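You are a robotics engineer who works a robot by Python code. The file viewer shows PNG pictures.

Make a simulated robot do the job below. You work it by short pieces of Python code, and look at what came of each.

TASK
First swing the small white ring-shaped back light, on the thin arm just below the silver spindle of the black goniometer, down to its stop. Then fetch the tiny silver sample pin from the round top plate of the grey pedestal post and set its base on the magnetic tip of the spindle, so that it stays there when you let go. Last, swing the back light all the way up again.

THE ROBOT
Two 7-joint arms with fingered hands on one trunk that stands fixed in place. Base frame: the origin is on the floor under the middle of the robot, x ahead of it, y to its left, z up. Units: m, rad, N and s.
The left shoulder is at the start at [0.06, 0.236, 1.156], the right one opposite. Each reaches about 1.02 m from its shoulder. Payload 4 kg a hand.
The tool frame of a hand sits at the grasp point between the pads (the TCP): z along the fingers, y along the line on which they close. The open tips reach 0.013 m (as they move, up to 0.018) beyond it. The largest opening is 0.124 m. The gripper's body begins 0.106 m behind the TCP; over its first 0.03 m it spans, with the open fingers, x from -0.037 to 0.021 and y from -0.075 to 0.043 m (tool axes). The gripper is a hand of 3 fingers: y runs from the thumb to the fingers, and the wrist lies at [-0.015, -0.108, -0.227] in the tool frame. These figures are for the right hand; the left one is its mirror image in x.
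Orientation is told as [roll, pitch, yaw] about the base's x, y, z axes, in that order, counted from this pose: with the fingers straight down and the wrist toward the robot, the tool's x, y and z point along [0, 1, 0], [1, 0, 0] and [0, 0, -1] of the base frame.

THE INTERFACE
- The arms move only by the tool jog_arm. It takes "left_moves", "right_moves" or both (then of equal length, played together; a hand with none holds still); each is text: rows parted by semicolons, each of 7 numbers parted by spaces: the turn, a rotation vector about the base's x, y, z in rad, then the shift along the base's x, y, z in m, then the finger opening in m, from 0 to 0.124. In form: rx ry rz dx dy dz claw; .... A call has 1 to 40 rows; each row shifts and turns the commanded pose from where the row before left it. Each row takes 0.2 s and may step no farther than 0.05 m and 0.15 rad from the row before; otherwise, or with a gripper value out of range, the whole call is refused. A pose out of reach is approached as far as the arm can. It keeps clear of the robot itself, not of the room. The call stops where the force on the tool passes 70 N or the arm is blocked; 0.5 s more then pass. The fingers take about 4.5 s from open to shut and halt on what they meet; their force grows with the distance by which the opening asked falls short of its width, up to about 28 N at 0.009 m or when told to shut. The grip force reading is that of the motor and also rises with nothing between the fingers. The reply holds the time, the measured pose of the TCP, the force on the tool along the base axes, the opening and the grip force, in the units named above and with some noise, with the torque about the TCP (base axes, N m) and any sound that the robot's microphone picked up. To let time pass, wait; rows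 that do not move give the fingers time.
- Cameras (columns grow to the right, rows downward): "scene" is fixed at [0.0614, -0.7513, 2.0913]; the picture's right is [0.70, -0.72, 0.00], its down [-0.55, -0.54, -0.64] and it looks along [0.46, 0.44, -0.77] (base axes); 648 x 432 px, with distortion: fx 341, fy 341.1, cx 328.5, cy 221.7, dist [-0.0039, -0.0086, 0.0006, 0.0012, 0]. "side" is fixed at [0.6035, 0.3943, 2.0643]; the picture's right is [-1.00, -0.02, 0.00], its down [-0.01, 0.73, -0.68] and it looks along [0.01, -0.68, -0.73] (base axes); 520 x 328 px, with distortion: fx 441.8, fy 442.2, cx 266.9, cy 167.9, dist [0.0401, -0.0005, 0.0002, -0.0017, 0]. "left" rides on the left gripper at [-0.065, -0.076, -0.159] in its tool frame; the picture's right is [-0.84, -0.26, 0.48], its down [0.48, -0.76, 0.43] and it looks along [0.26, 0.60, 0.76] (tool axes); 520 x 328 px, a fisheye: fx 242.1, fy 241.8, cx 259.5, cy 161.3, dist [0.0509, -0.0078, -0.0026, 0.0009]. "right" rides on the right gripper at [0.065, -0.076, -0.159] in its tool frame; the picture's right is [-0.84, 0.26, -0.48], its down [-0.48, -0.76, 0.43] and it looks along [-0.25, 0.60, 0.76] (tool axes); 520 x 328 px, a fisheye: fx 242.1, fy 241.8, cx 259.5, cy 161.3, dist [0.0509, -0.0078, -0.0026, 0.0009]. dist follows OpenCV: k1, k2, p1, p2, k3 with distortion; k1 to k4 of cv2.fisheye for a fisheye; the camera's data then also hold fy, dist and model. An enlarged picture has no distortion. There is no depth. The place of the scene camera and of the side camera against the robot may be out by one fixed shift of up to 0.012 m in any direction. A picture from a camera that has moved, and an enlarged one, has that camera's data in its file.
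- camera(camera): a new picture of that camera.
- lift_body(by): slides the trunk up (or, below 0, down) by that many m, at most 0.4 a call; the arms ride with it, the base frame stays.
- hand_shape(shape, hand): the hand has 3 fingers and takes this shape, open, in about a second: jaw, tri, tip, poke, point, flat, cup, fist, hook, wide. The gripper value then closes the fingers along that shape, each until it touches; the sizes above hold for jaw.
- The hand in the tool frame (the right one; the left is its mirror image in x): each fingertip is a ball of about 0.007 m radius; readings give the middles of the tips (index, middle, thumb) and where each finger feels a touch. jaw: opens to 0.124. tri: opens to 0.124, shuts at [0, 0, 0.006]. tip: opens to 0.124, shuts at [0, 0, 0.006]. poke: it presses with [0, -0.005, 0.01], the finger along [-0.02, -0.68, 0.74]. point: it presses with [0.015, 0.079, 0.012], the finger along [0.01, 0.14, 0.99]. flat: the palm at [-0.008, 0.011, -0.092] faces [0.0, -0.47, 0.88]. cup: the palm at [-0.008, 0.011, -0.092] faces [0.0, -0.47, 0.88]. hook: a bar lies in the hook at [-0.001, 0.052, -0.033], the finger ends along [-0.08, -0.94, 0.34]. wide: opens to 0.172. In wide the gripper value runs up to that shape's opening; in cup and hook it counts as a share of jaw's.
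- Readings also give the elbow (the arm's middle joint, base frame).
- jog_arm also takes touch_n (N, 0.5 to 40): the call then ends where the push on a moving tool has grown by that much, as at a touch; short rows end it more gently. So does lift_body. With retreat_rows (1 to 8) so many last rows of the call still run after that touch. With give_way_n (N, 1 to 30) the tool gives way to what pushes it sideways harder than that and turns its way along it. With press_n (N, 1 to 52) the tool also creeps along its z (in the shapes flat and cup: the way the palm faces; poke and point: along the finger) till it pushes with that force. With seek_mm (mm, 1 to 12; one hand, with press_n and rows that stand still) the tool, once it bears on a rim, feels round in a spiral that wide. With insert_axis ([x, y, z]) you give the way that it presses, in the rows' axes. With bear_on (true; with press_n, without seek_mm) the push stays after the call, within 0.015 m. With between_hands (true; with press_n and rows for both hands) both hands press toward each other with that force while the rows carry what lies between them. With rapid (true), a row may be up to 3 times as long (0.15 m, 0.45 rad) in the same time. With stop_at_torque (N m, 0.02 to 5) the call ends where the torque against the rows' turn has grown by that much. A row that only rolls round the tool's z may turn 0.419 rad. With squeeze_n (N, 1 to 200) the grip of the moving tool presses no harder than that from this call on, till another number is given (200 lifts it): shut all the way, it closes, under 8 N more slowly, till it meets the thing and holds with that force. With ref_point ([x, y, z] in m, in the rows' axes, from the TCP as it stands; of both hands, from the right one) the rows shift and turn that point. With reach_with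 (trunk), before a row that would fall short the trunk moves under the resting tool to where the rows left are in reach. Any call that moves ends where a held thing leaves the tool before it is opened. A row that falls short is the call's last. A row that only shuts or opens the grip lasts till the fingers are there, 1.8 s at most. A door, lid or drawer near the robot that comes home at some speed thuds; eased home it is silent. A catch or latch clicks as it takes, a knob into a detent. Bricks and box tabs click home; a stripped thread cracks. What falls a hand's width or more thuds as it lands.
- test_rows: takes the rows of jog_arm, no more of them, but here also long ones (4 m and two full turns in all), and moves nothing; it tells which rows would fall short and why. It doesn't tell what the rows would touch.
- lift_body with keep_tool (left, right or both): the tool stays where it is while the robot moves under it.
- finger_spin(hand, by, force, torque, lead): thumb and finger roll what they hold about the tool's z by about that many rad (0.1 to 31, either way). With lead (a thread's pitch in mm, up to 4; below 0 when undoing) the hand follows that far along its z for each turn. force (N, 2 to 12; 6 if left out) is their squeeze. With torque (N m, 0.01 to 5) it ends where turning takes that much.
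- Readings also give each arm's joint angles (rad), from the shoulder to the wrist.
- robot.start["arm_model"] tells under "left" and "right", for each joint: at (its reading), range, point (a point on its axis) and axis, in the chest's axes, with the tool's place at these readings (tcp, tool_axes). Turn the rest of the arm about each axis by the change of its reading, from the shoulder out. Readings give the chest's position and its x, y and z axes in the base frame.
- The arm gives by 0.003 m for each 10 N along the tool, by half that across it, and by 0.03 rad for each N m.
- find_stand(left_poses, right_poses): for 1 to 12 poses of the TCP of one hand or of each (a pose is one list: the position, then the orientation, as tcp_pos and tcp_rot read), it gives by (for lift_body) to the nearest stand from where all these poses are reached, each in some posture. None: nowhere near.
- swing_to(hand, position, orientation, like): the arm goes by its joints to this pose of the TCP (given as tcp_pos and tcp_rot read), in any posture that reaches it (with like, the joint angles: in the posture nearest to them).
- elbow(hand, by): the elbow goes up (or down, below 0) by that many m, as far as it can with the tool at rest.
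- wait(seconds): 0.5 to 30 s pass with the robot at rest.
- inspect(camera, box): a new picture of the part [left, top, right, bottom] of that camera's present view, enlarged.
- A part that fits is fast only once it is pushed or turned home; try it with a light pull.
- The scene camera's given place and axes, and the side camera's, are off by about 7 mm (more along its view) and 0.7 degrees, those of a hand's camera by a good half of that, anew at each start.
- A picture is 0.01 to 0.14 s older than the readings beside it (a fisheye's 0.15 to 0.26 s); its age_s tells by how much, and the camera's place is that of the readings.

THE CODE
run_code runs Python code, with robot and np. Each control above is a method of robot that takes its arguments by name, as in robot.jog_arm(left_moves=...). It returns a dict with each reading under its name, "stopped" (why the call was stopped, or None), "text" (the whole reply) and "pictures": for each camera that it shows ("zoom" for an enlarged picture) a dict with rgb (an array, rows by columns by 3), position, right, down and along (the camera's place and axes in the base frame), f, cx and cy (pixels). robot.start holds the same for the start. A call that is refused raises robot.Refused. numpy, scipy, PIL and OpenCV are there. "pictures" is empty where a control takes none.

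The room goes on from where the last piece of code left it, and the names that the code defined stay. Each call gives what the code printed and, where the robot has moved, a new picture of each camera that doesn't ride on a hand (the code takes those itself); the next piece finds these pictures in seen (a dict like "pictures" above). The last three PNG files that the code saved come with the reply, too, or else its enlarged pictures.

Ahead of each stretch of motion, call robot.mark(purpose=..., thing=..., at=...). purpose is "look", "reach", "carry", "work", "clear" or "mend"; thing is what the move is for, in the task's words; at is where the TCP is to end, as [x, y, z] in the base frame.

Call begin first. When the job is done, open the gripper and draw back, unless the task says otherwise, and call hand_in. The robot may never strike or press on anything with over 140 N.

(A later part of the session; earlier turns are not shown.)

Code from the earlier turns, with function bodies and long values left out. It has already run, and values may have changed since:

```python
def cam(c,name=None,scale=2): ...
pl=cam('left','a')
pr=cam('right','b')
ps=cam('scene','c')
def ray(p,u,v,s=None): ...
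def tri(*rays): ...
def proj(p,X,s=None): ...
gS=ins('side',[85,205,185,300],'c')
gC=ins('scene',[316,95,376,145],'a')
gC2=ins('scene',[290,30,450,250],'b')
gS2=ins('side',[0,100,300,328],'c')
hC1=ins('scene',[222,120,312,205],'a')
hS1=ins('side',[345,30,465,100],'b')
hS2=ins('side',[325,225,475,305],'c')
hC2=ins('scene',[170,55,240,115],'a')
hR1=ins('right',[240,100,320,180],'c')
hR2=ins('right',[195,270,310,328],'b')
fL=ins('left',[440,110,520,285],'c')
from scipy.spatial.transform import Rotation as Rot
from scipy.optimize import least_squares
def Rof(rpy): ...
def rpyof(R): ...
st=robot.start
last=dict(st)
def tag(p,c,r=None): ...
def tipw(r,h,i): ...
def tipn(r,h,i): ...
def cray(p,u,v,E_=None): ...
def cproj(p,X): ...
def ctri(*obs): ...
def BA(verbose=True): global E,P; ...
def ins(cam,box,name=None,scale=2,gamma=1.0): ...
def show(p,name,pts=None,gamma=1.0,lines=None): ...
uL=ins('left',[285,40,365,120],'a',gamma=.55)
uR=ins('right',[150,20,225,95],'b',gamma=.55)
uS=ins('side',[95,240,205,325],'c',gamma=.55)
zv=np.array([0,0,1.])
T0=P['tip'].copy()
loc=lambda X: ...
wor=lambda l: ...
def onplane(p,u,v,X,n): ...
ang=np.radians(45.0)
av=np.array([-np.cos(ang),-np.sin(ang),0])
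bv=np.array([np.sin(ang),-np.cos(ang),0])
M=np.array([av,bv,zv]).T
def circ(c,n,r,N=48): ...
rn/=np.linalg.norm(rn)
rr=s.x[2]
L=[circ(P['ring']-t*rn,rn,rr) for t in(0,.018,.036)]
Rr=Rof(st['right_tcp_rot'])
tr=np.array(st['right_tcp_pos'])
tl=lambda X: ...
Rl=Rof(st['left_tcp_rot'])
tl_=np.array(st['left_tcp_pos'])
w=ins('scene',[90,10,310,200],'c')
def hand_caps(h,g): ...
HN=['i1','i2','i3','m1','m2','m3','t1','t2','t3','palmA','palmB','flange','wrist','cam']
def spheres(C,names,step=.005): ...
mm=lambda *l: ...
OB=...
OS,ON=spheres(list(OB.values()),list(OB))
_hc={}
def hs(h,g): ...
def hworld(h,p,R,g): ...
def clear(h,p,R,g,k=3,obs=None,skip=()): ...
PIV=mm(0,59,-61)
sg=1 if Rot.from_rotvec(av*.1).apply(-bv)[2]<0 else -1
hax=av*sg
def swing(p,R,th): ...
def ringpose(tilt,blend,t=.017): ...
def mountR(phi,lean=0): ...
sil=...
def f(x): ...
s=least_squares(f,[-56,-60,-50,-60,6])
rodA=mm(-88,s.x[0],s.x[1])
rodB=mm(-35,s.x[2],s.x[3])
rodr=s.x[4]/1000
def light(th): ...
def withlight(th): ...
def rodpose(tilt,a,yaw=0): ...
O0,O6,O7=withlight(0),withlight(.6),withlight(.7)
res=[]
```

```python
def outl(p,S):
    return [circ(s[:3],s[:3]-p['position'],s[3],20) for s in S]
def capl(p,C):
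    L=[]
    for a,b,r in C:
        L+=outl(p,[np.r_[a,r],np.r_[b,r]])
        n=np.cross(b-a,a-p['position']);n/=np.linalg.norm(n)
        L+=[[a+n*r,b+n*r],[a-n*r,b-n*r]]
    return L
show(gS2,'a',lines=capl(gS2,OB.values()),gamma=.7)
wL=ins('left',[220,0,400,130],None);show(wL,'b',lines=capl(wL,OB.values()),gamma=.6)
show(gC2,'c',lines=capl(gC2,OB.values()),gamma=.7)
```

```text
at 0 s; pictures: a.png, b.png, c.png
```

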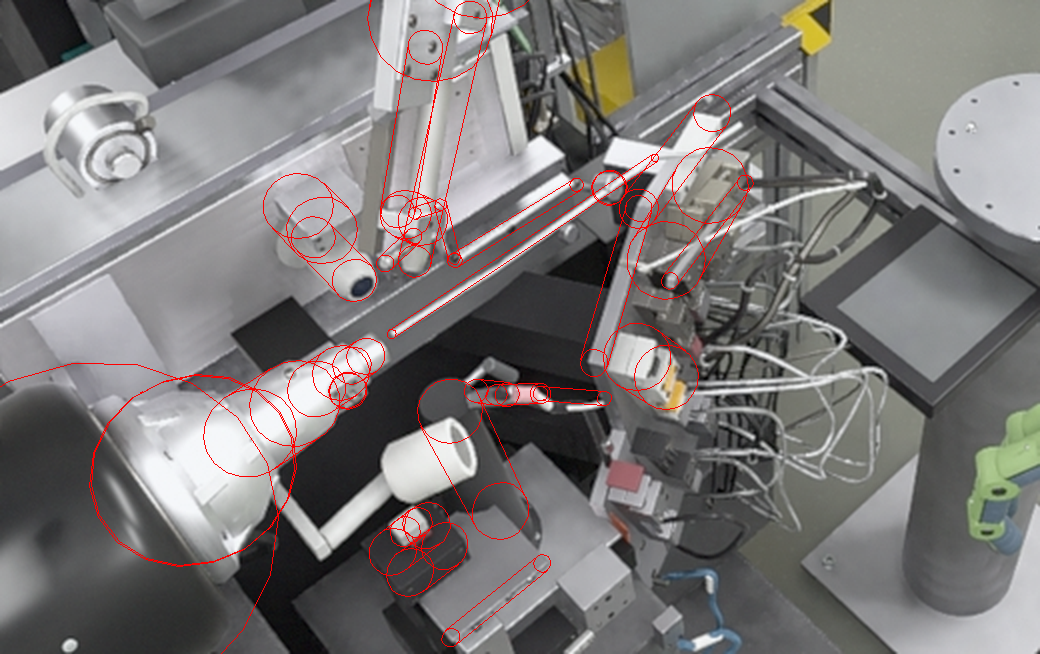

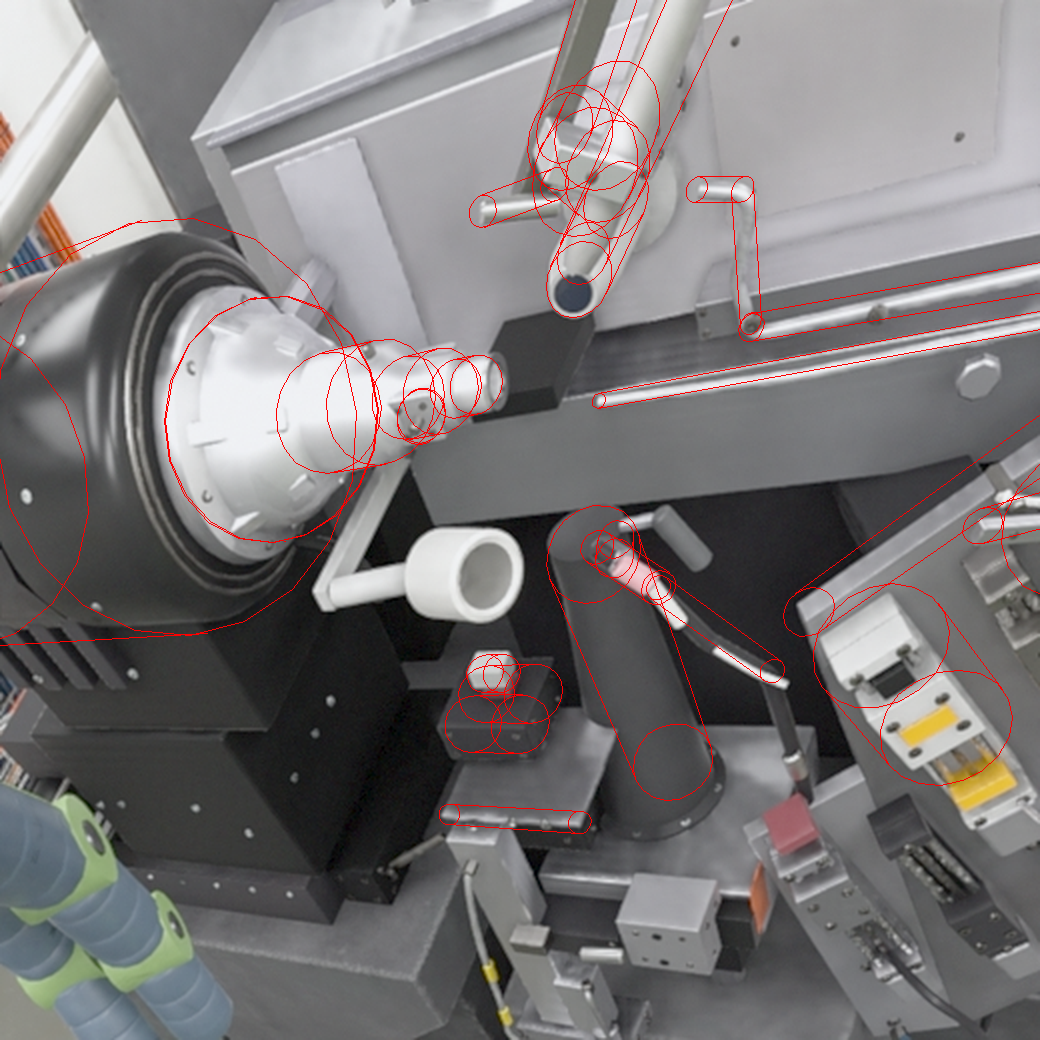

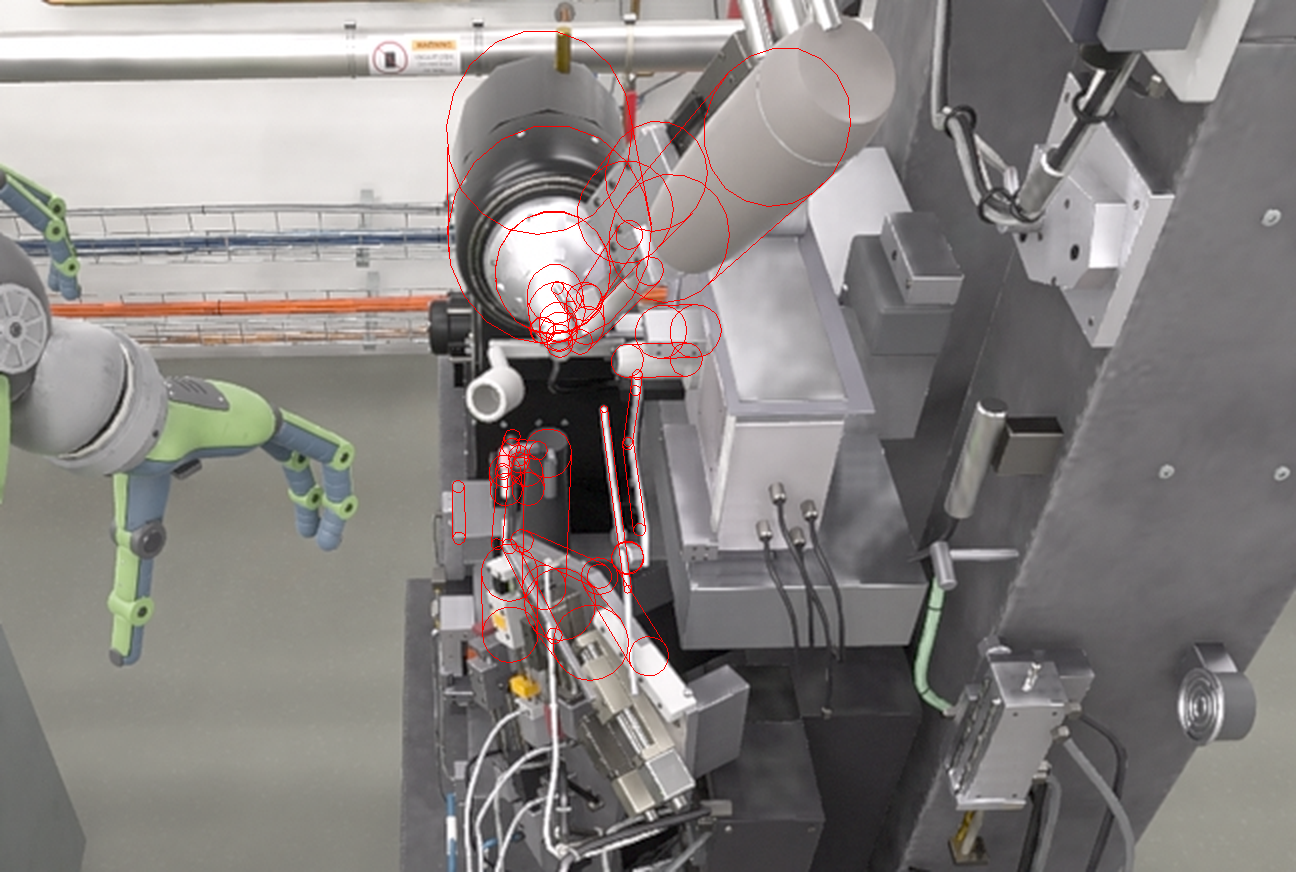

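```python
OB['fit']=(ctri((uL,803,187),(uR,830,640),(gS,762,153))[0],ctri((uL,898,290),(uR,818,778),(gS,815,182))[0],.007)
print(loc(OB['fit'][0]),loc(OB['fit'][1]))
OS,ON=spheres(list(OB.values()),list(OB))
O0,O6,O7=withlight(0),withlight(.6),withlight(.7)
for a_ in(-68,-74):
 for tilt in(10,15,20):
  for yaw in(0,.15):
    p,R=rodpose(np.radians(tilt),a_,yaw);c=p+R[:,2]*.007
    c2=swing(c,R,.6)[0];R2=swing(c,R,.2)[1];p2=c2-R2[:,2]*.007
    print(a_,tilt,yaw,clear('left',p,R,.032,2,O0,('stem','lbar')),clear('left',p2,R2,.03,3,O6,('stem','lbar')))
from scipy.interpolate import CubicSpline,PchipInterpolator
from scipy.spatial.transform import Slerp,RotationSpline
def pose(h,r=None):
    r=r or last
    return np.array(r[h+'_tcp_pos']),Rof(r[h+'_tcp_rot'])
def path(ps_,Rs,vmax=.035,wmax=.11,n=None):
    ps_=np.array(ps_);Rs=Rot.from_matrix(np.array(Rs))
    d=[max(np.linalg.norm(ps_[i+1]-ps_[i])/vmax,(Rs[i+1]*Rs[i].inv()).magnitude()/wmax,1e-3) for i in range(len(ps_)-1)]
    s=np.r_[0,np.cumsum(d)];n=n or int(np.ceil(s[-1]*1.1))+3
    w=np.minimum(1,np.minimum(np.arange(n)+.7,np.arange(n)[::-1]+.5)/3.5);t=np.r_[0,np.cumsum(w)];t=np.clip(t/t[-1]*s[-1],0,s[-1])
    if len(ps_)==2: pp=ps_[0]+np.outer(t/s[-1],ps_[1]-ps_[0]);RR=Slerp(s,Rs)(t)
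    else: pp=CubicSpline(s,ps_,bc_type='natural')(t);RR=RotationSpline(s,Rs)(t)
    return pp,RR.as_matrix()
def rows(pp,RR,g):
    g=np.broadcast_to(g,(len(pp)-1,))
    return '; '.join(' '.join('%.5f'%x for x in [*Rot.from_matrix(RR[i+1]@RR[i].T).as_rotvec(),*(pp[i+1]-pp[i]),g[i]]) for i in range(len(pp)-1))
def rep(r,h):
    global last
    last=r
    print('t',r.get('t'),'stopped',r['stopped'])
    print(h,{k[len(h)+1:]:v for k,v in r.items() if k.startswith(h+'_')},'loc',(loc(r[h+'_tcp_pos'])*1000).round(1))
    print({k:v for k,v in r.items() if not k.startswith(('left_','right_')) and k not in('text','pictures','stopped','t','chest axes')})
    return r
def jog(h,txt,**kw): return rep(robot.jog_arm(**{h+'_moves':txt},**kw),h)
pG,RG=rodpose(np.radians(15),-72,.1)
pPre=pG-RG[:,2]*.06
p0,Rs0=pose('left')
pp,RR=path([p0,pPre],[Rs0,RG])
gg=np.linspace(.124,.034,len(pp))[1:]
print(len(pp),pPre,rpyof(RG),min(clear('left',p,R,g,1,O0) for p,R,g in zip(pp[1:],RR[1:],gg)))
print(robot.test_rows(left_moves=rows(pp,RR,gg))['text'])
```

```text
[ 0.0635 -0.0113 -0.0719] [ 0.0774 -0.0103 -0.1009]
-68 10 0 [(12, 'm2', 'sp4'), (16, 'i3', 'ring')] [(4, 't2', 'box1'), (8, 't3', 'box2'), (8, 't3', 'block')]
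-68 10 0.15 [(13, 'm2', 'sp4'), (15, 'i3', 'ring')] [(3, 't2', 'box1'), (7, 't3', 'block'), (8, 't3', 'box2')]
-68 15 0 [(8, 'm2', 'sp4'), (16, 'm2', 'gon')] [(7, 't2', 'box1'), (8, 't3', 'box2'), (8, 't3', 'block')]
-68 15 0.15 [(10, 'm2', 'sp4'), (16, 'i3', 'ring')] [(5, 't2', 'box1'), (7, 't3', 'block'), (8, 't3', 'box2')]
-68 20 0 [(5, 'm2', 'sp4'), (14, 'm2', 'gon')] [(8, 't3', 'box1'), (8, 't3', 'box2'), (8, 't3', 'block')]
-68 20 0.15 [(7, 'm2', 'sp4'), (16, 'm2', 'gon')] [(7, 't3', 'box1'), (8, 't3', 'block'), (8, 't3', 'box2')]
-74 10 0 [(9, 'm2', 'sp4'), (13, 'm2', 'gon')] [(7, 't2', 'box1'), (11, 't3', 'box2'), (14, 't3', 'block')]
-74 10 0.15 [(10, 'm2', 'sp4'), (15, 'm2', 'gon')] [(5, 't2', 'box1'), (11, 't3', 'box2'), (13, 't3', 'block')]
-74 15 0 [(5, 'm2', 'sp4'), (11, 'm2', 'gon')] [(9, 't2', 'box1'), (11, 't3', 'box2'), (14, 't3', 'block')]
-74 15 0.15 [(7, 'm2', 'sp4'), (13, 'm2', 'gon')] [(7, 't2', 'box1'), (11, 't3', 'box2'), (13, 't3', 'block')]
-74 20 0 [(2, 'm2', 'sp4'), (9, 'm2', 'gon')] [(11, 't3', 'box1'), (11, 't3', 'box2'), (14, 't3', 'block')]
-74 20 0.15 [(4, 'm2', 'sp4'), (11, 'm2', 'gon')] [(10, 't3', 'box1'), (12, 't3', 'box2'), (14, 't3', 'block')]
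19 [0.81   0.0395 1.3533] [ 0.0551 -1.3112 -0.5985] [(36, 'i3', 'ring')]
every row is in reach
left fingertips at the last pose, as now bent (base frame): [[0.823, 0.021, 1.419], [0.831, 0.035, 1.419], [0.795, 0.049, 1.287]]
at 0 s; pictures: scene, side
```

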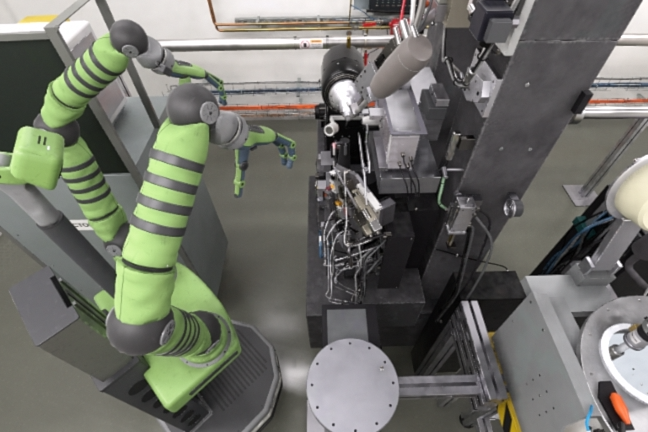

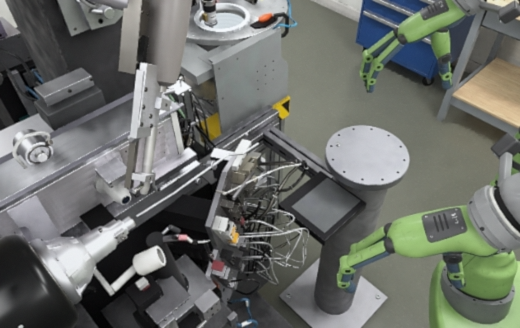

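```python
print(onplane(ps,455,487,[0,0,0],zv),onplane(fL,315,462,[0,0,0],zv),onplane(ps,432,610,[0,0,0],zv),onplane(pr,85,475,[0,0,0],zv),onplane(fL,228,755,[0,0,0],zv))
print(ctri((pl,243,547),(w,525,385)))
# arm model
def fk(h,q,chest):
    m=st['arm_model'][h];T=np.eye(4);pts=[]
    for i in range(7):
        a=np.array(m['axis'][i]);pt=np.array(m['point'][i]);pts.append((T@np.r_[pt,1])[:3]+chest)
        Q=Rot.from_rotvec(a/np.linalg.norm(a)*(q[i]-m['at'][i])).as_matrix();Ti=np.eye(4);Ti[:3,:3]=Q;Ti[:3,3]=pt-Q@pt;T=T@Ti
    Rt=Rot.from_matrix(np.array(m['tool_axes']).T).as_matrix()
    return (T@np.r_[m['tcp'],1])[:3]+chest,T[:3,:3]@Rt,np.array(pts)
def track(h,q,pp,RR,chest=None):
    chest=np.array(last['chest position']) if chest is None else chest;q=np.array(q,float);out=[]
    for p,R in zip(pp,RR):
        for it in range(6):
            p1,R1,pts=fk(h,q,chest);e=np.r_[p-p1,Rot.from_matrix(R@R1.T).as_rotvec()*.3];J=np.zeros((6,7))
            for j in range(7):
                dq=q.copy();dq[j]+=1e-4;p2,R2,_=fk(h,dq,chest);J[:,j]=np.r_[p2-p1,Rot.from_matrix(R2@R1.T).as_rotvec()*.3]/1e-4
            q=q+J.T@np.linalg.solve(J@J.T+1e-5*np.eye(6),e)
        out.append((q.copy(),fk(h,q,chest)[2]))
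    return out
for q,pts in track('left',st['left_joint angles'],pp,RR)[::3]: print(q.round(2),pts[3].round(2),pts[5].round(2))
```

```text
[0.6036 0.854  0.    ] [0.2357 0.4173 0.    ] [0.2528 0.4936 0.    ] [0.2275 0.4326 0.    ] [-0.2931  0.9478  0.    ]
(array([0.5251, 0.5714, 1.3774]), [0.0027, 0.0027])
[-0.83  0.06  0.06  1.22 -0.7   1.62  0.64] [0.1  0.33 1.54] [0.32 0.12 1.77]
[-0.8   0.02  0.04  1.36 -0.72  1.38  0.65] [0.09 0.34 1.54] [0.33 0.13 1.73]
[-0.73 -0.04 -0.03  1.62 -0.81  0.87  0.7 ] [0.08 0.36 1.54] [0.36 0.15 1.65]
[-0.65 -0.   -0.11  1.8  -1.19  0.35  1.02] [0.09 0.35 1.54] [0.41 0.16 1.56]
[-0.33  0.15  0.05  1.88 -3.14  0.33  2.87] [0.15 0.34 1.53] [0.48 0.17 1.46]
[-0.12  0.41  0.14  1.79 -3.6   0.76  3.16] [0.25 0.33 1.49] [0.56 0.18 1.35]
[-0.08  0.55  0.15  1.69 -3.71  0.91  3.2 ] [0.3  0.32 1.46] [0.61 0.18 1.31]
at 0 s; pictures: none, as the robot has not moved
```

```python
cC=ins('scene',[0,0,240,230],'a',gamma=.8)
cL=ins('left',[70,250,200,328],'b',gamma=.7)
cR=ins('right',[0,110,70,260],'c',gamma=.7)
```

```text
at 0 s; pictures: a.png, b.png, c.png
```

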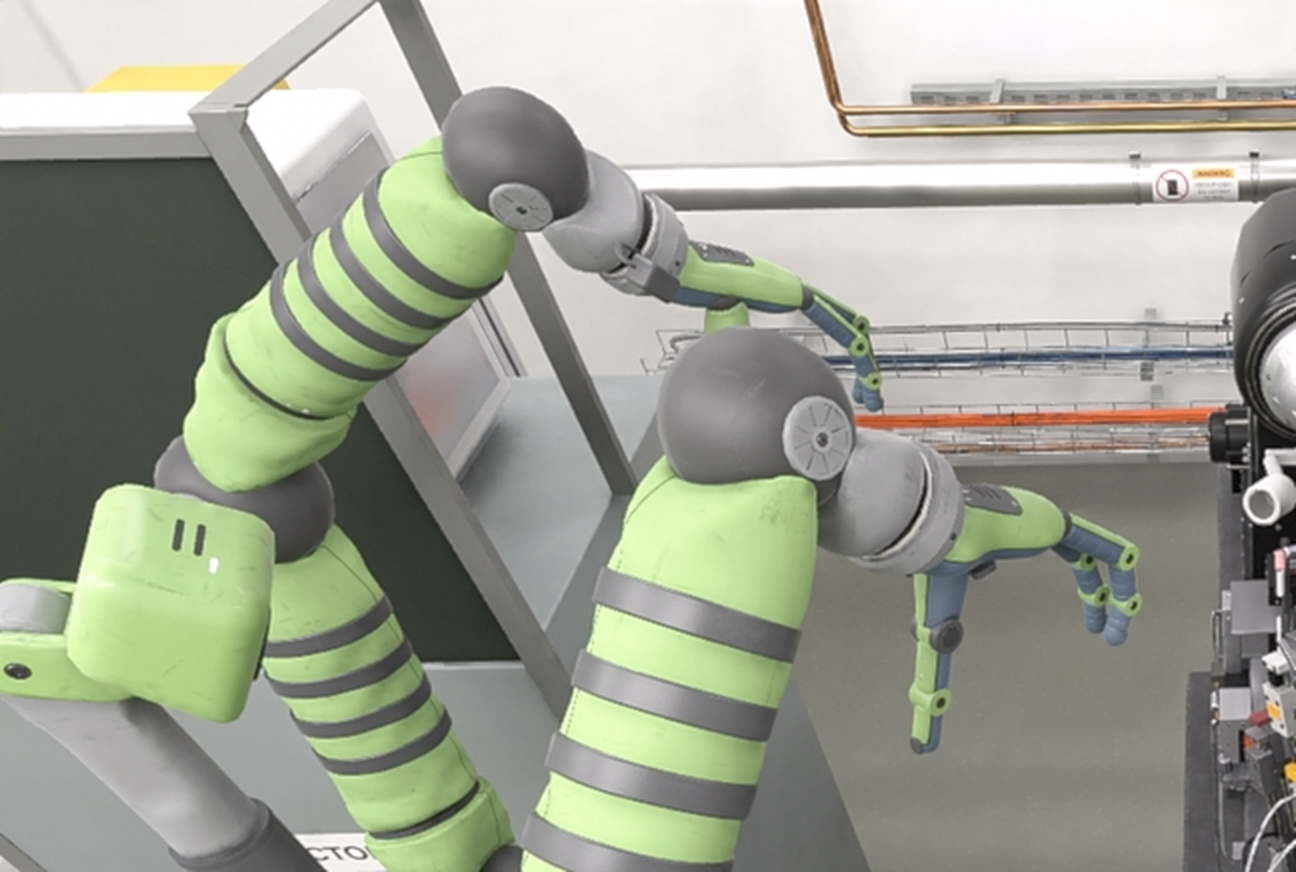

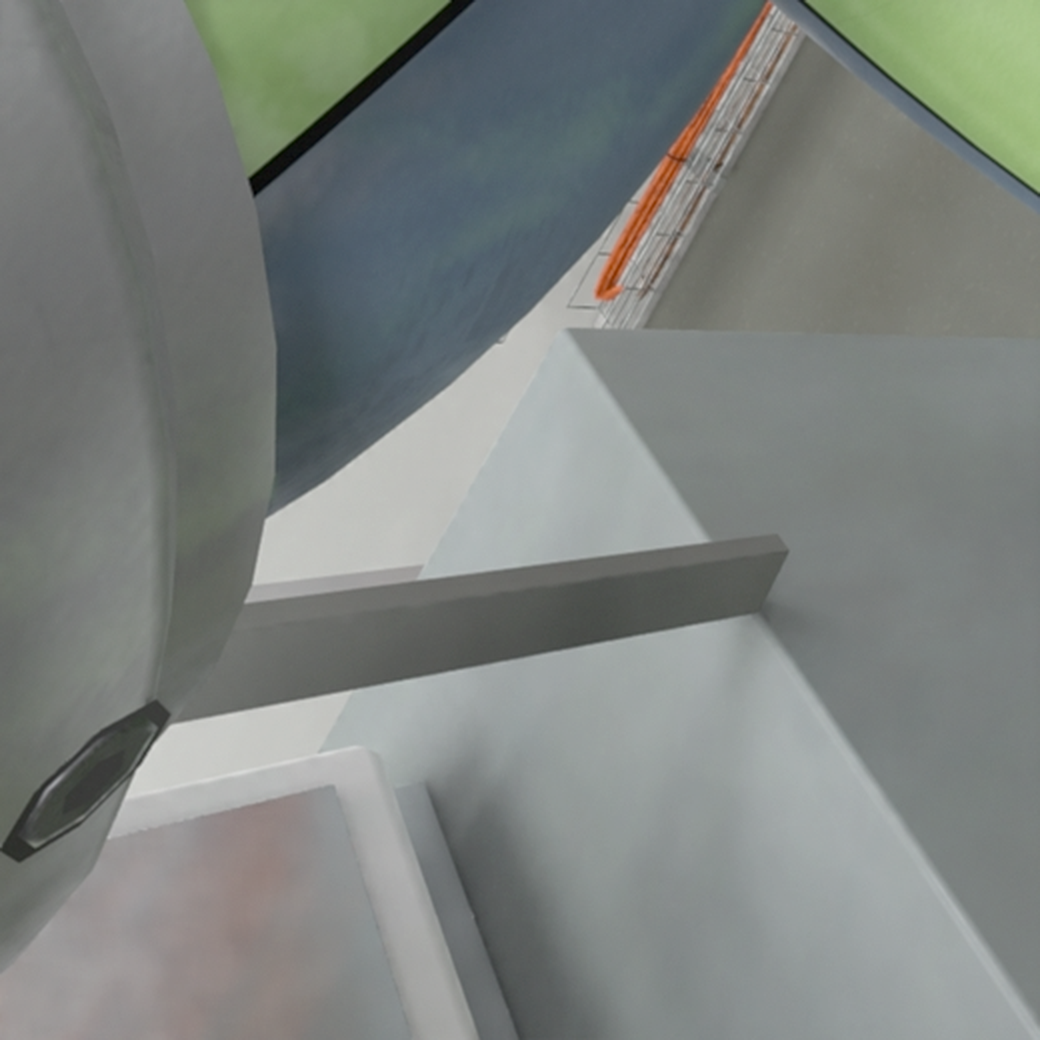

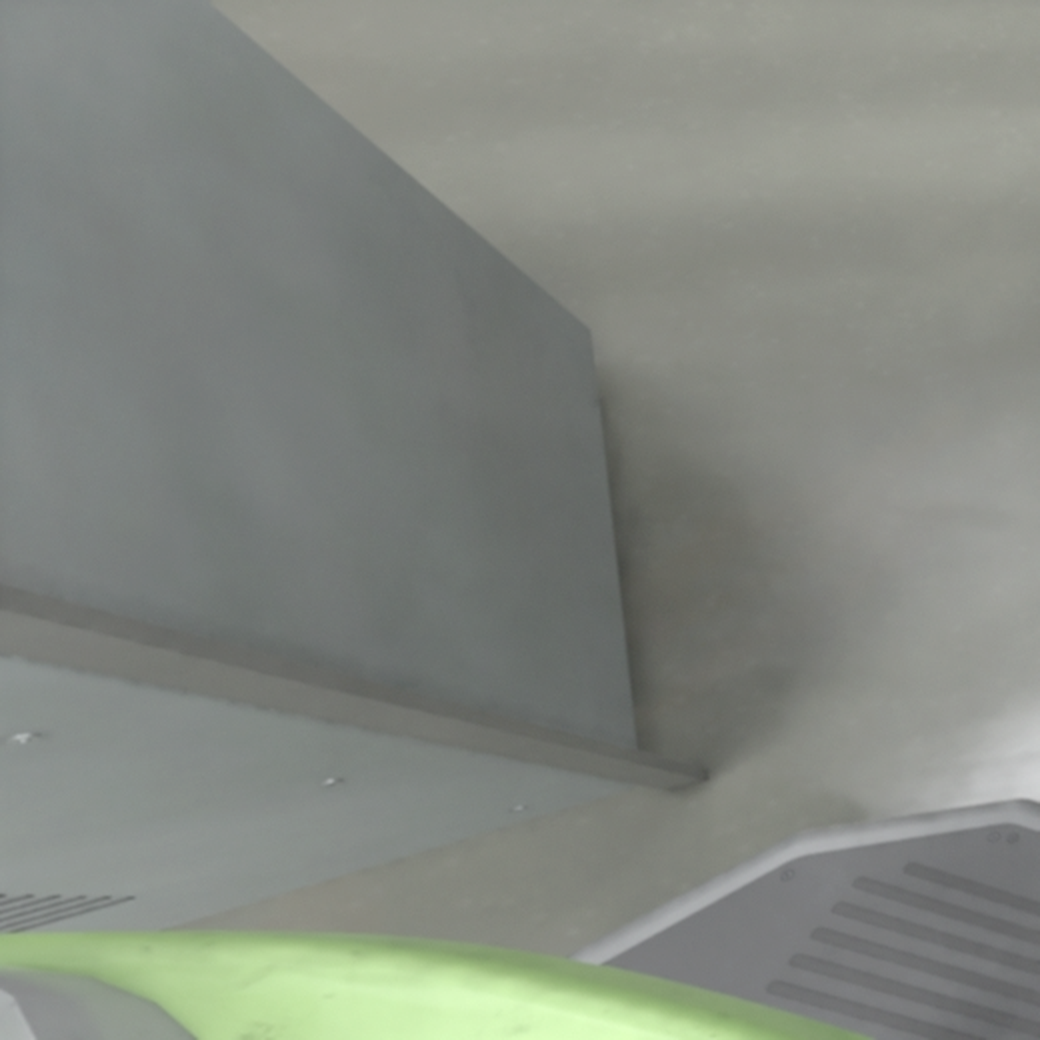

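```python
print('far post foot',ctri((cL,762,612),(cC,613,493)),ctri((cL,788,552),(cC,636,492)),'top corner',ctri((cL,566,329),(cC,680,372)))
def vline(obs):
    A_=[];b_=[]
    for a in obs:
        o,d=cray(*a);n=np.array([d[1],-d[0]]);n/=np.linalg.norm(n);A_.append(n);b_.append(n@o[:2])
    x=np.linalg.lstsq(np.array(A_),np.array(b_),rcond=None)[0];return x,np.array(A_)@x-b_
print(vline([(cC,228,112),(cC,390,385),(cC,540,640),(cR,0,608),(cR,400,702),(fL,0,722),(fL,310,465)]))
print(onplane(cC,228,112,[0,.42,0],np.array([0,1,0])),onplane(cR,707,777,[0,0,0],zv))
# elbow circle at the pre-grasp and the lowered pose
chest=np.array(st['chest position']);sh=np.array(st['arm_model']['left']['point'][1])+chest
_,_,pts=fk('left',st['left_joint angles'],chest);Lu=np.linalg.norm(pts[3]-pts[1]);Lf=np.linalg.norm(pts[5]-pts[3]);print(Lu,Lf)
c=pG+RG[:,2]*.007;R2=swing(c,RG,.2)[1];p2=swing(c,RG,.6)[0]-R2[:,2]*.007
for p,R in((pPre,RG),(p2,R2)):
    W=p+R@[.015,-.108,-.227];D=np.linalg.norm(W-sh);u=(W-sh)/D;t=(Lu**2-Lf**2+D*D)/2/D;rad=np.sqrt(Lu**2-t*t);e1=zv-u*u[2];e1/=np.linalg.norm(e1);e2=np.cross(e1,u)
    print(W,[(a,(sh+u*t+rad*(np.cos(np.radians(a))*e1+np.sin(np.radians(a))*e2)).round(2).tolist()) for a in(0,15,30,45,90)])
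show(cC,'a',lines=outl(cC,[np.r_[pts[3],.065],np.r_[pts[5],.052],np.r_[pts[4],.07]]))
```

```text
far post foot (array([0.4177, 0.6085, 1.2491]), [0.002, 0.002]) (array([0.4371, 0.5935, 1.2479]), [0.0018, 0.0018]) top corner (array([0.5731, 0.7107, 1.2918]), [0.002, 0.002])
(array([0.2391, 0.4132]), array([-0.0014, -0.0014, -0.0004,  0.0037,  0.0026, -0.0031, -0.0003]))
[0.2415 0.42   1.744 ] [0.2361 0.4098 0.    ]
0.39946540374669437 0.3735003891160173
[0.6068 0.1811 1.3073] [(0, [0.28, 0.21, 1.49]), (15, [0.29, 0.28, 1.48]), (30, [0.3, 0.34, 1.45]), (45, [0.32, 0.4, 1.41]), (90, [0.38, 0.47, 1.24])]
[0.68   0.1277 1.1803] [(0, [0.38, 0.18, 1.39]), (15, [0.39, 0.24, 1.39]), (30, [0.4, 0.29, 1.36]), (45, [0.41, 0.34, 1.33]), (90, [0.42, 0.4, 1.17])]
at 0 s; pictures: a.png
```

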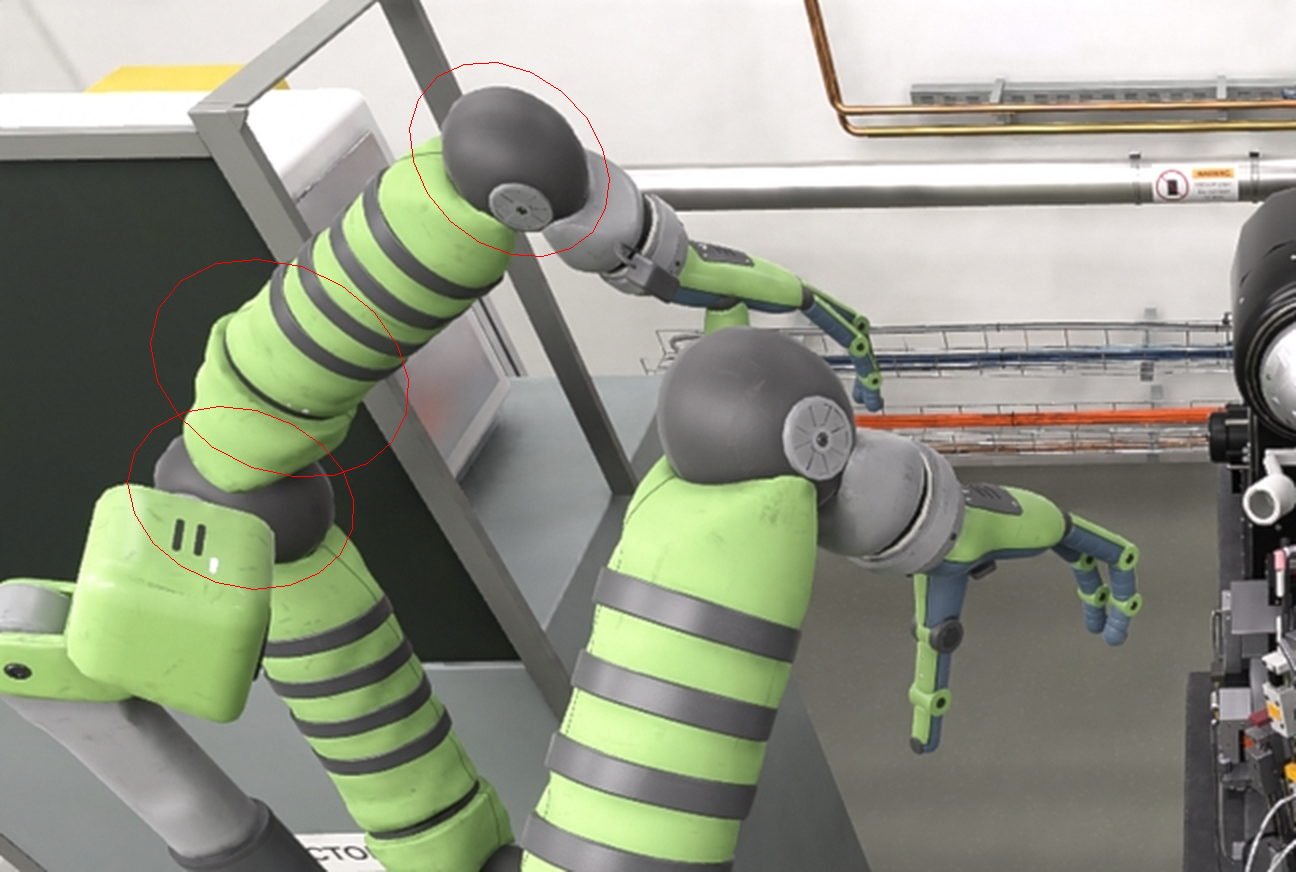

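```python
def ik(h,p,R,q0,elb=None,chest=None):
    chest=np.array(last['chest position']) if chest is None else chest
    rg=np.array(st['arm_model'][h]['range'])
    def f(q):
        p1,R1,pts=fk(h,q,chest);r=[*(p1-p)*100,*Rot.from_matrix(R1@R.T).as_rotvec()*30,*(q-q0)*.01]
        if elb is not None: r+=list((pts[3]-elb)*.5)
        return r
    s=least_squares(f,np.clip(q0,rg[:,0]+.06,rg[:,1]-.06),bounds=(rg[:,0]+.05,rg[:,1]-.05));return s.x,np.linalg.norm(s.fun[:6])
def postclear(pts):
    d=[np.linalg.norm((a+t*(b-a))[:2]-[.239,.413]) for a,b in((pts[1],pts[3]),(pts[3],pts[5])) for t in np.linspace(0,1,20)]
    return round(min(d)-.06,3)
for yaw in(.1,.2,.3):
    pG,RG=rodpose(np.radians(15),-72,yaw);c=pG+RG[:,2]*.007
    R2=swing(c,RG,.1)[1];p2=swing(c,RG,.6)[0]-R2[:,2]*.007
    print(yaw,clear('left',pG,RG,.032,2,O0,('stem','lbar')),clear('left',p2,R2,.03,3,O6,('stem','lbar')))
pG,RG=rodpose(np.radians(15),-72,.12)
pPre=pG-RG[:,2]*.12
qL0=np.array(st['left_joint angles'])
qL1,e=ik('left',pPre,RG,np.array([-.3,.5,.1,1.7,0,-.9,0]),np.array([.26,.26,1.5]));print(qL1,e)
for t in np.linspace(0,1,11):
    p,R,pts=fk('left',qL0+t*(qL1-qL0),chest);print(p.round(3),pts[3].round(2),pts[5].round(2),postclear(pts),clear('left',p,R,.124,1,O0))
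```

```text
0.1 [(7, 'm2', 'sp4'), (14, 'm2', 'gon')] [(9, 't3', 'box1'), (11, 't3', 'box2'), (12, 't3', 'block')]
0.2 [(9, 'm2', 'sp4'), (15, 'm2', 'gon')] [(9, 't3', 'box1'), (11, 't3', 'box2'), (11, 't3', 'block')]
0.3 [(10, 'm2', 'sp4'), (17, 'm2', 'gon')] [(8, 't2', 'box1'), (10, 't3', 'block'), (11, 't3', 'box2')]
[-0.5812  0.4371 -0.5097  1.8659 -0.5119 -1.0658  0.2713] 7.929732238989617e-05
[0.427 0.11  1.542] [0.1  0.33 1.54] [0.32 0.13 1.77] 0.097 [(365, 'i3', 'ring')]
[0.493 0.08  1.52 ] [0.11 0.32 1.54] [0.36 0.11 1.73] 0.093 [(294, 'i3', 'ring')]
[0.553 0.053 1.498] [0.13 0.31 1.54] [0.4  0.11 1.69] 0.089 [(234, 'i3', 'ring')]
[0.606 0.032 1.476] [0.14 0.3  1.54] [0.44 0.1  1.65] 0.086 [(182, 'i3', 'nozpin')]
[0.652 0.017 1.455] [0.15 0.3  1.54] [0.47 0.11 1.6 ] 0.084 [(136, 'i3', 'nozpin')]
[0.691 0.008 1.435] [0.17 0.29 1.54] [0.5  0.11 1.56] 0.082 [(102, 'i3', 'nozpin')]
[0.721 0.006 1.417] [0.18 0.28 1.53] [0.52 0.13 1.51] 0.081 [(83, 'i3', 'nozpin')]
[0.744 0.011 1.402] [0.2  0.28 1.53] [0.54 0.14 1.46] 0.081 [(79, 'i3', 'nozpin')]
[0.758 0.023 1.388] [0.21 0.27 1.52] [0.55 0.16 1.41] 0.082 [(76, 'i3', 'ring')]
[0.763 0.042 1.377] [0.22 0.27 1.52] [0.55 0.18 1.37] 0.083 [(81, 'i3', 'ring')]
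[0.759 0.067 1.369] [0.24 0.27 1.51] [0.55 0.2  1.32] 0.086 [(97, 'i3', 'ring')]
at 0 s; pictures: none, as the robot has not moved
```

```python
pG,RG=rodpose(np.radians(15),-71,.17)
pPre=pG-RG[:,2]*.085
qL1,e=ik('left',pPre,RG,qL1,np.array([.28,.26,1.5]));print(qL1,e)
ok=True
for t in np.linspace(0,1,11):
    p,R,pts=fk('left',qL0+t*(qL1-qL0),chest);c_=clear('left',p,R,.124,1,O0);ok&=c_[0][0]>35 and postclear(pts)>.05
print(ok,c_)
if ok:
    robot.mark(purpose='reach',thing='back light',at=pG.tolist())
    r=rep(robot.swing_to(hand='left',position=pPre.tolist(),orientation=rpyof(RG).tolist(),like=qL1.tolist()),'left')
    pl=tag(cam('left','a'),'left');pl['s']=2
```

```text
[-0.4961  0.4971 -0.3616  1.7971 -0.4195 -1.0266  0.1432] 4.3347109055595585e-05
True [(71, 'i3', 'ring')]
Traceback (most recent call last):
  File "code24", line 10, in <module>
    r=rep(robot.swing_to(hand='left',position=pPre.tolist(),orientation=rpyof(RG).tolist(),like=qL1.tolist()),'left')
          ~~~~~~~~~~~~~~^^^^^^^^^^^^^^^^^^^^^^^^^^^^^^^^^^^^^^^^^^^^^^^^^^^^^^^^^^^^^^^^^^^^^^^^^^^^^^^^^^^^^
Refused: it found no way there; nothing moved
at 0 s; pictures: scene, side
```

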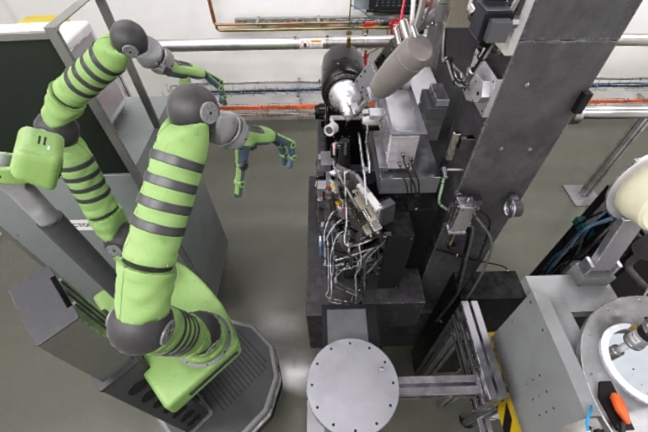

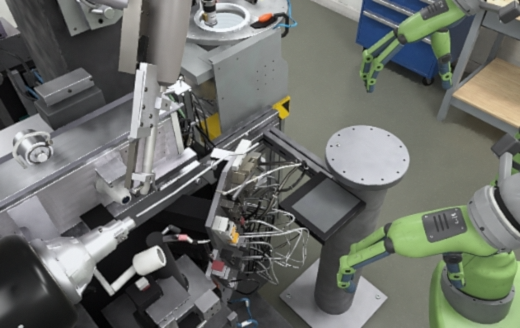

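```python
for t in(.85,.75):
    q=qL0+t*(qL1-qL0);p,R,pts=fk('left',q,chest);print(t,p,pts[3],clear('left',p,R,.124,1,O0))
    try:
        r=rep(robot.swing_to(hand='left',position=p.tolist(),orientation=rpyof(R).tolist(),like=q.tolist()),'left');break
    except robot.Refused as e: print(e)
```

```text
0.85 [0.7775 0.0065 1.3774] [0.2378 0.2662 1.5125] [(57, 't3', 'ring')]
t 4.3 stopped None
left {'tcp_pos': [0.7788, 0.0064, 1.376], 'tcp_rot': [-0.037, -1.092, -0.489], 'contact_force': [-0.2, 0.0, 0.1], 'moment': [-0.01, -0.02, 0.0], 'finger_gap': 0.1235, 'grip_force': 0.1, 'shape': 'jaw', 'fingertips': [[-0.0084, 0.0683, 0.0047], [0.0093, 0.0689, 0.0046], [0.0001, -0.0696, 0.002]], 'joint angles': [-0.517, 0.431, -0.265, 1.709, -0.466, -0.63, 0.211], 'elbow': [0.2377, 0.2704, 1.513]} loc [ -10.9 -113.6  -21.1]
{'trunk travel left (down, up)': [-0.519, 0.071], 'chest position': [0.0016, -0.0003, 1.156]}
at 4 s; pictures: scene, side
```

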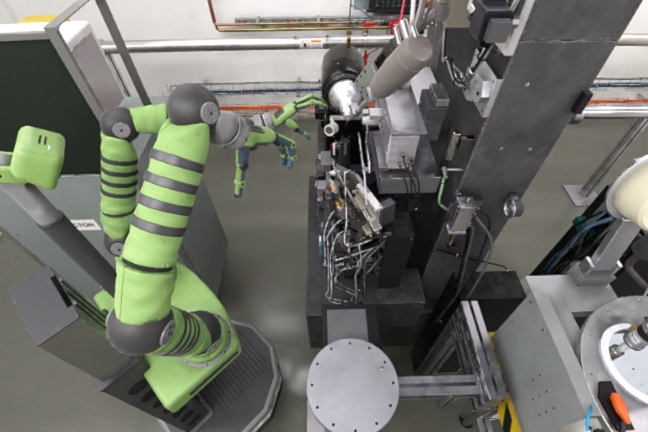

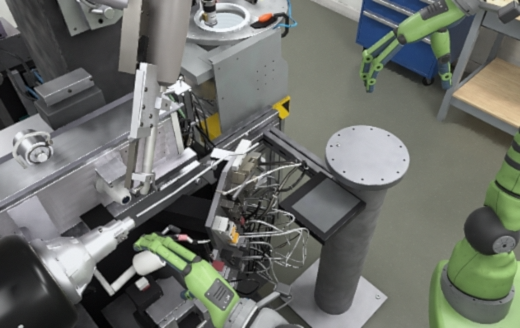

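```python
def cam(c,name=None,gamma=1.0):
    p=robot.camera(camera=c)['pictures'][c];p['s']=2;tag(p,c)
    if name: show(p,name,gamma=gamma)
    return p
def zoom(c,X,half,name=None,gamma=1.0,pts=None,lines=None):
    p=cam(c);u,v=cproj(p,X)/2;H,W=p['rgb'].shape[:2]
    hv=half if c in('left','right') else half*H/W
    z=ins(c,[max(0,u-half),max(0,v-hv),min(W,u+half),min(H,v+hv)])
    if name: show(z,name,gamma=gamma,pts=pts,lines=lines)
    return z
l1=cam('left','a',.8)
l1a=zoom('left',mm(10,0,15),40,'b')
l1b=zoom('left',mm(-40,-50,-70),55,'c',.8)
for k in('tip','stud','screw','lens','nozscrew','rod'): print(k,cproj(l1a,P[k]))
for k in('ring','block'): print(k,cproj(l1b,P[k]))
```

```text
tip [482.7267 715.2289]
stud [103.31   896.3994]
screw [-98.3697 706.4971]
lens [785.3667 576.323 ]
nozscrew [ 685.4778 -256.197 ]
rod [1043.204   990.4171]
ring [658.097  216.6156]
block [807.6887 891.16  ]
at 4 s; pictures: a.png, b.png, c.png
```

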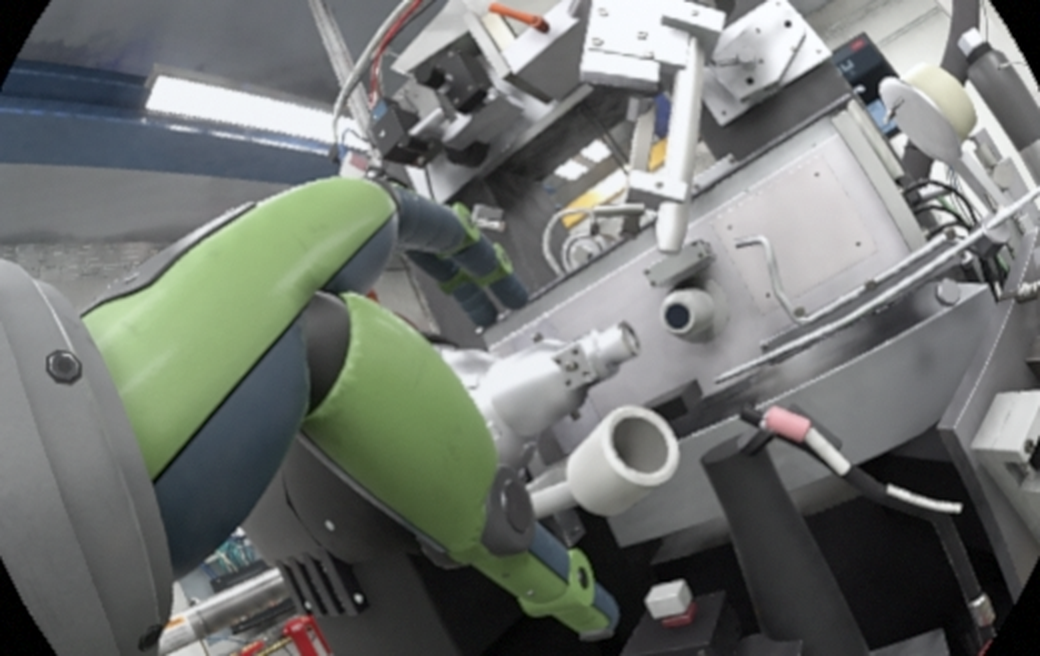

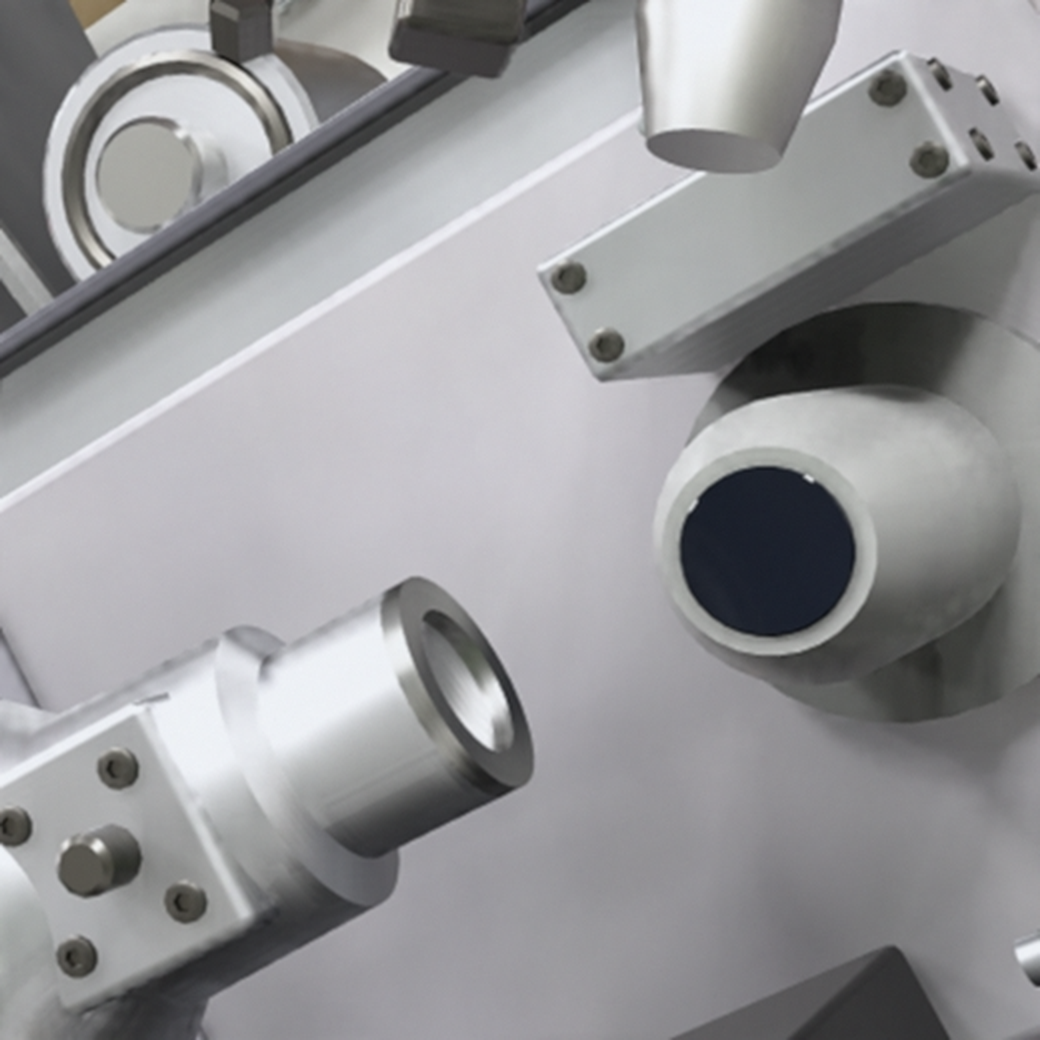

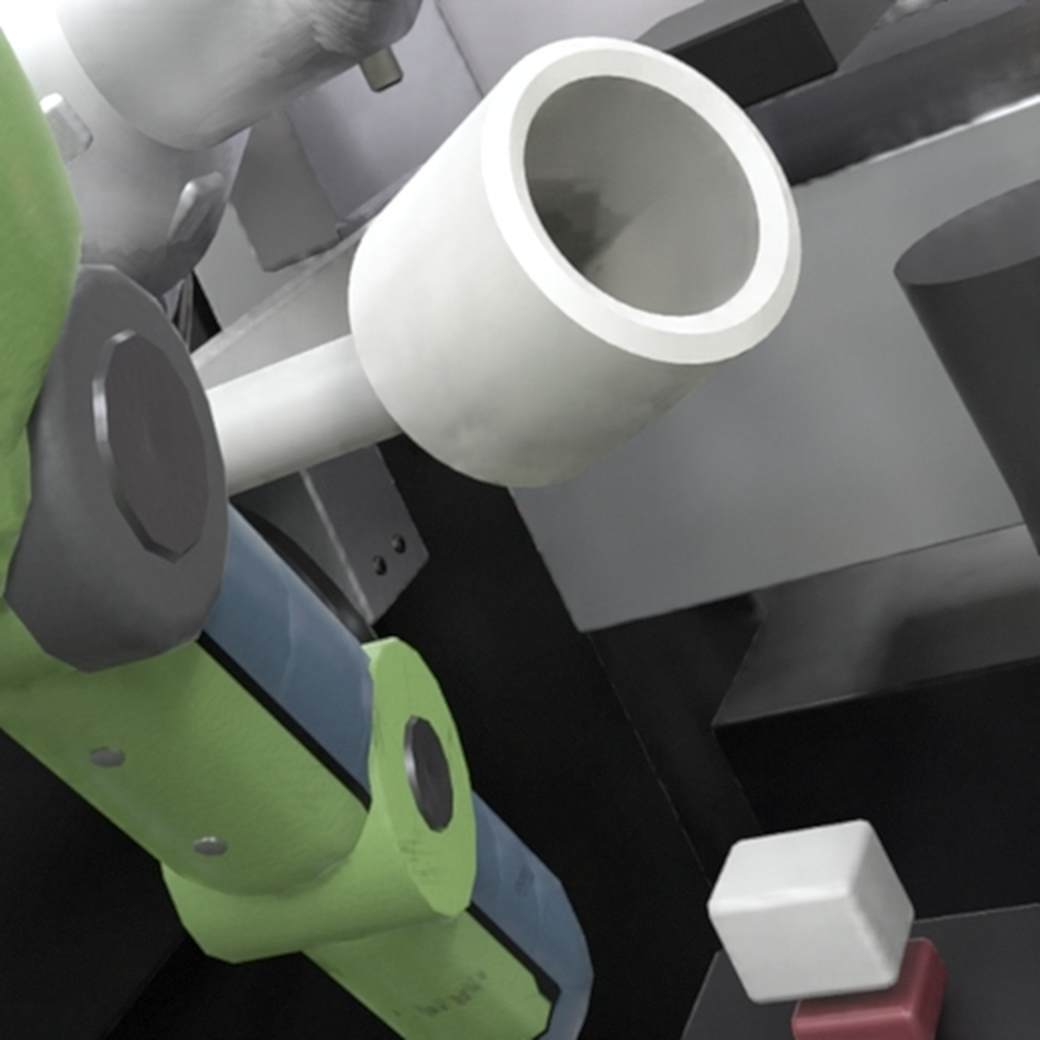

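```python
r1=dict(last)
tp=[tipn(r1,'left',i) for i in range(3)]
c1=zoom('scene',np.mean(tp,0),38,'a',pts=tp)
s1=zoom('side',np.mean(tp[:2],0),42,'b',pts=tp)
l1c=zoom('left',mm(80,55,15),75,'c',.9,pts=[P[k] for k in('nozscrew','scrA','scrB','plA','plB','plC','rod')])
for X in tp: print(cproj(c1,X),cproj(s1,X))
for k in('nozscrew','scrA','scrB','plA','plB','plC','rod'): print(k,cproj(l1c,P[k]))
```

```text
[745.8047 260.3899] [561.2016 276.216 ]
[722.7982 215.0585] [473.3377 371.0192]
[454.7342 793.7709] [1044.3952  961.7013]
nozscrew [155.8341 412.345 ]
scrA [553.7808 736.0177]
scrB [814.9288 656.6312]
plA [346.8982 515.3146]
plB [771.3992 537.7103]
plC [640.3257 343.5336]
rod [299.515  913.0482]
at 4 s; pictures: a.png, b.png, c.png
```

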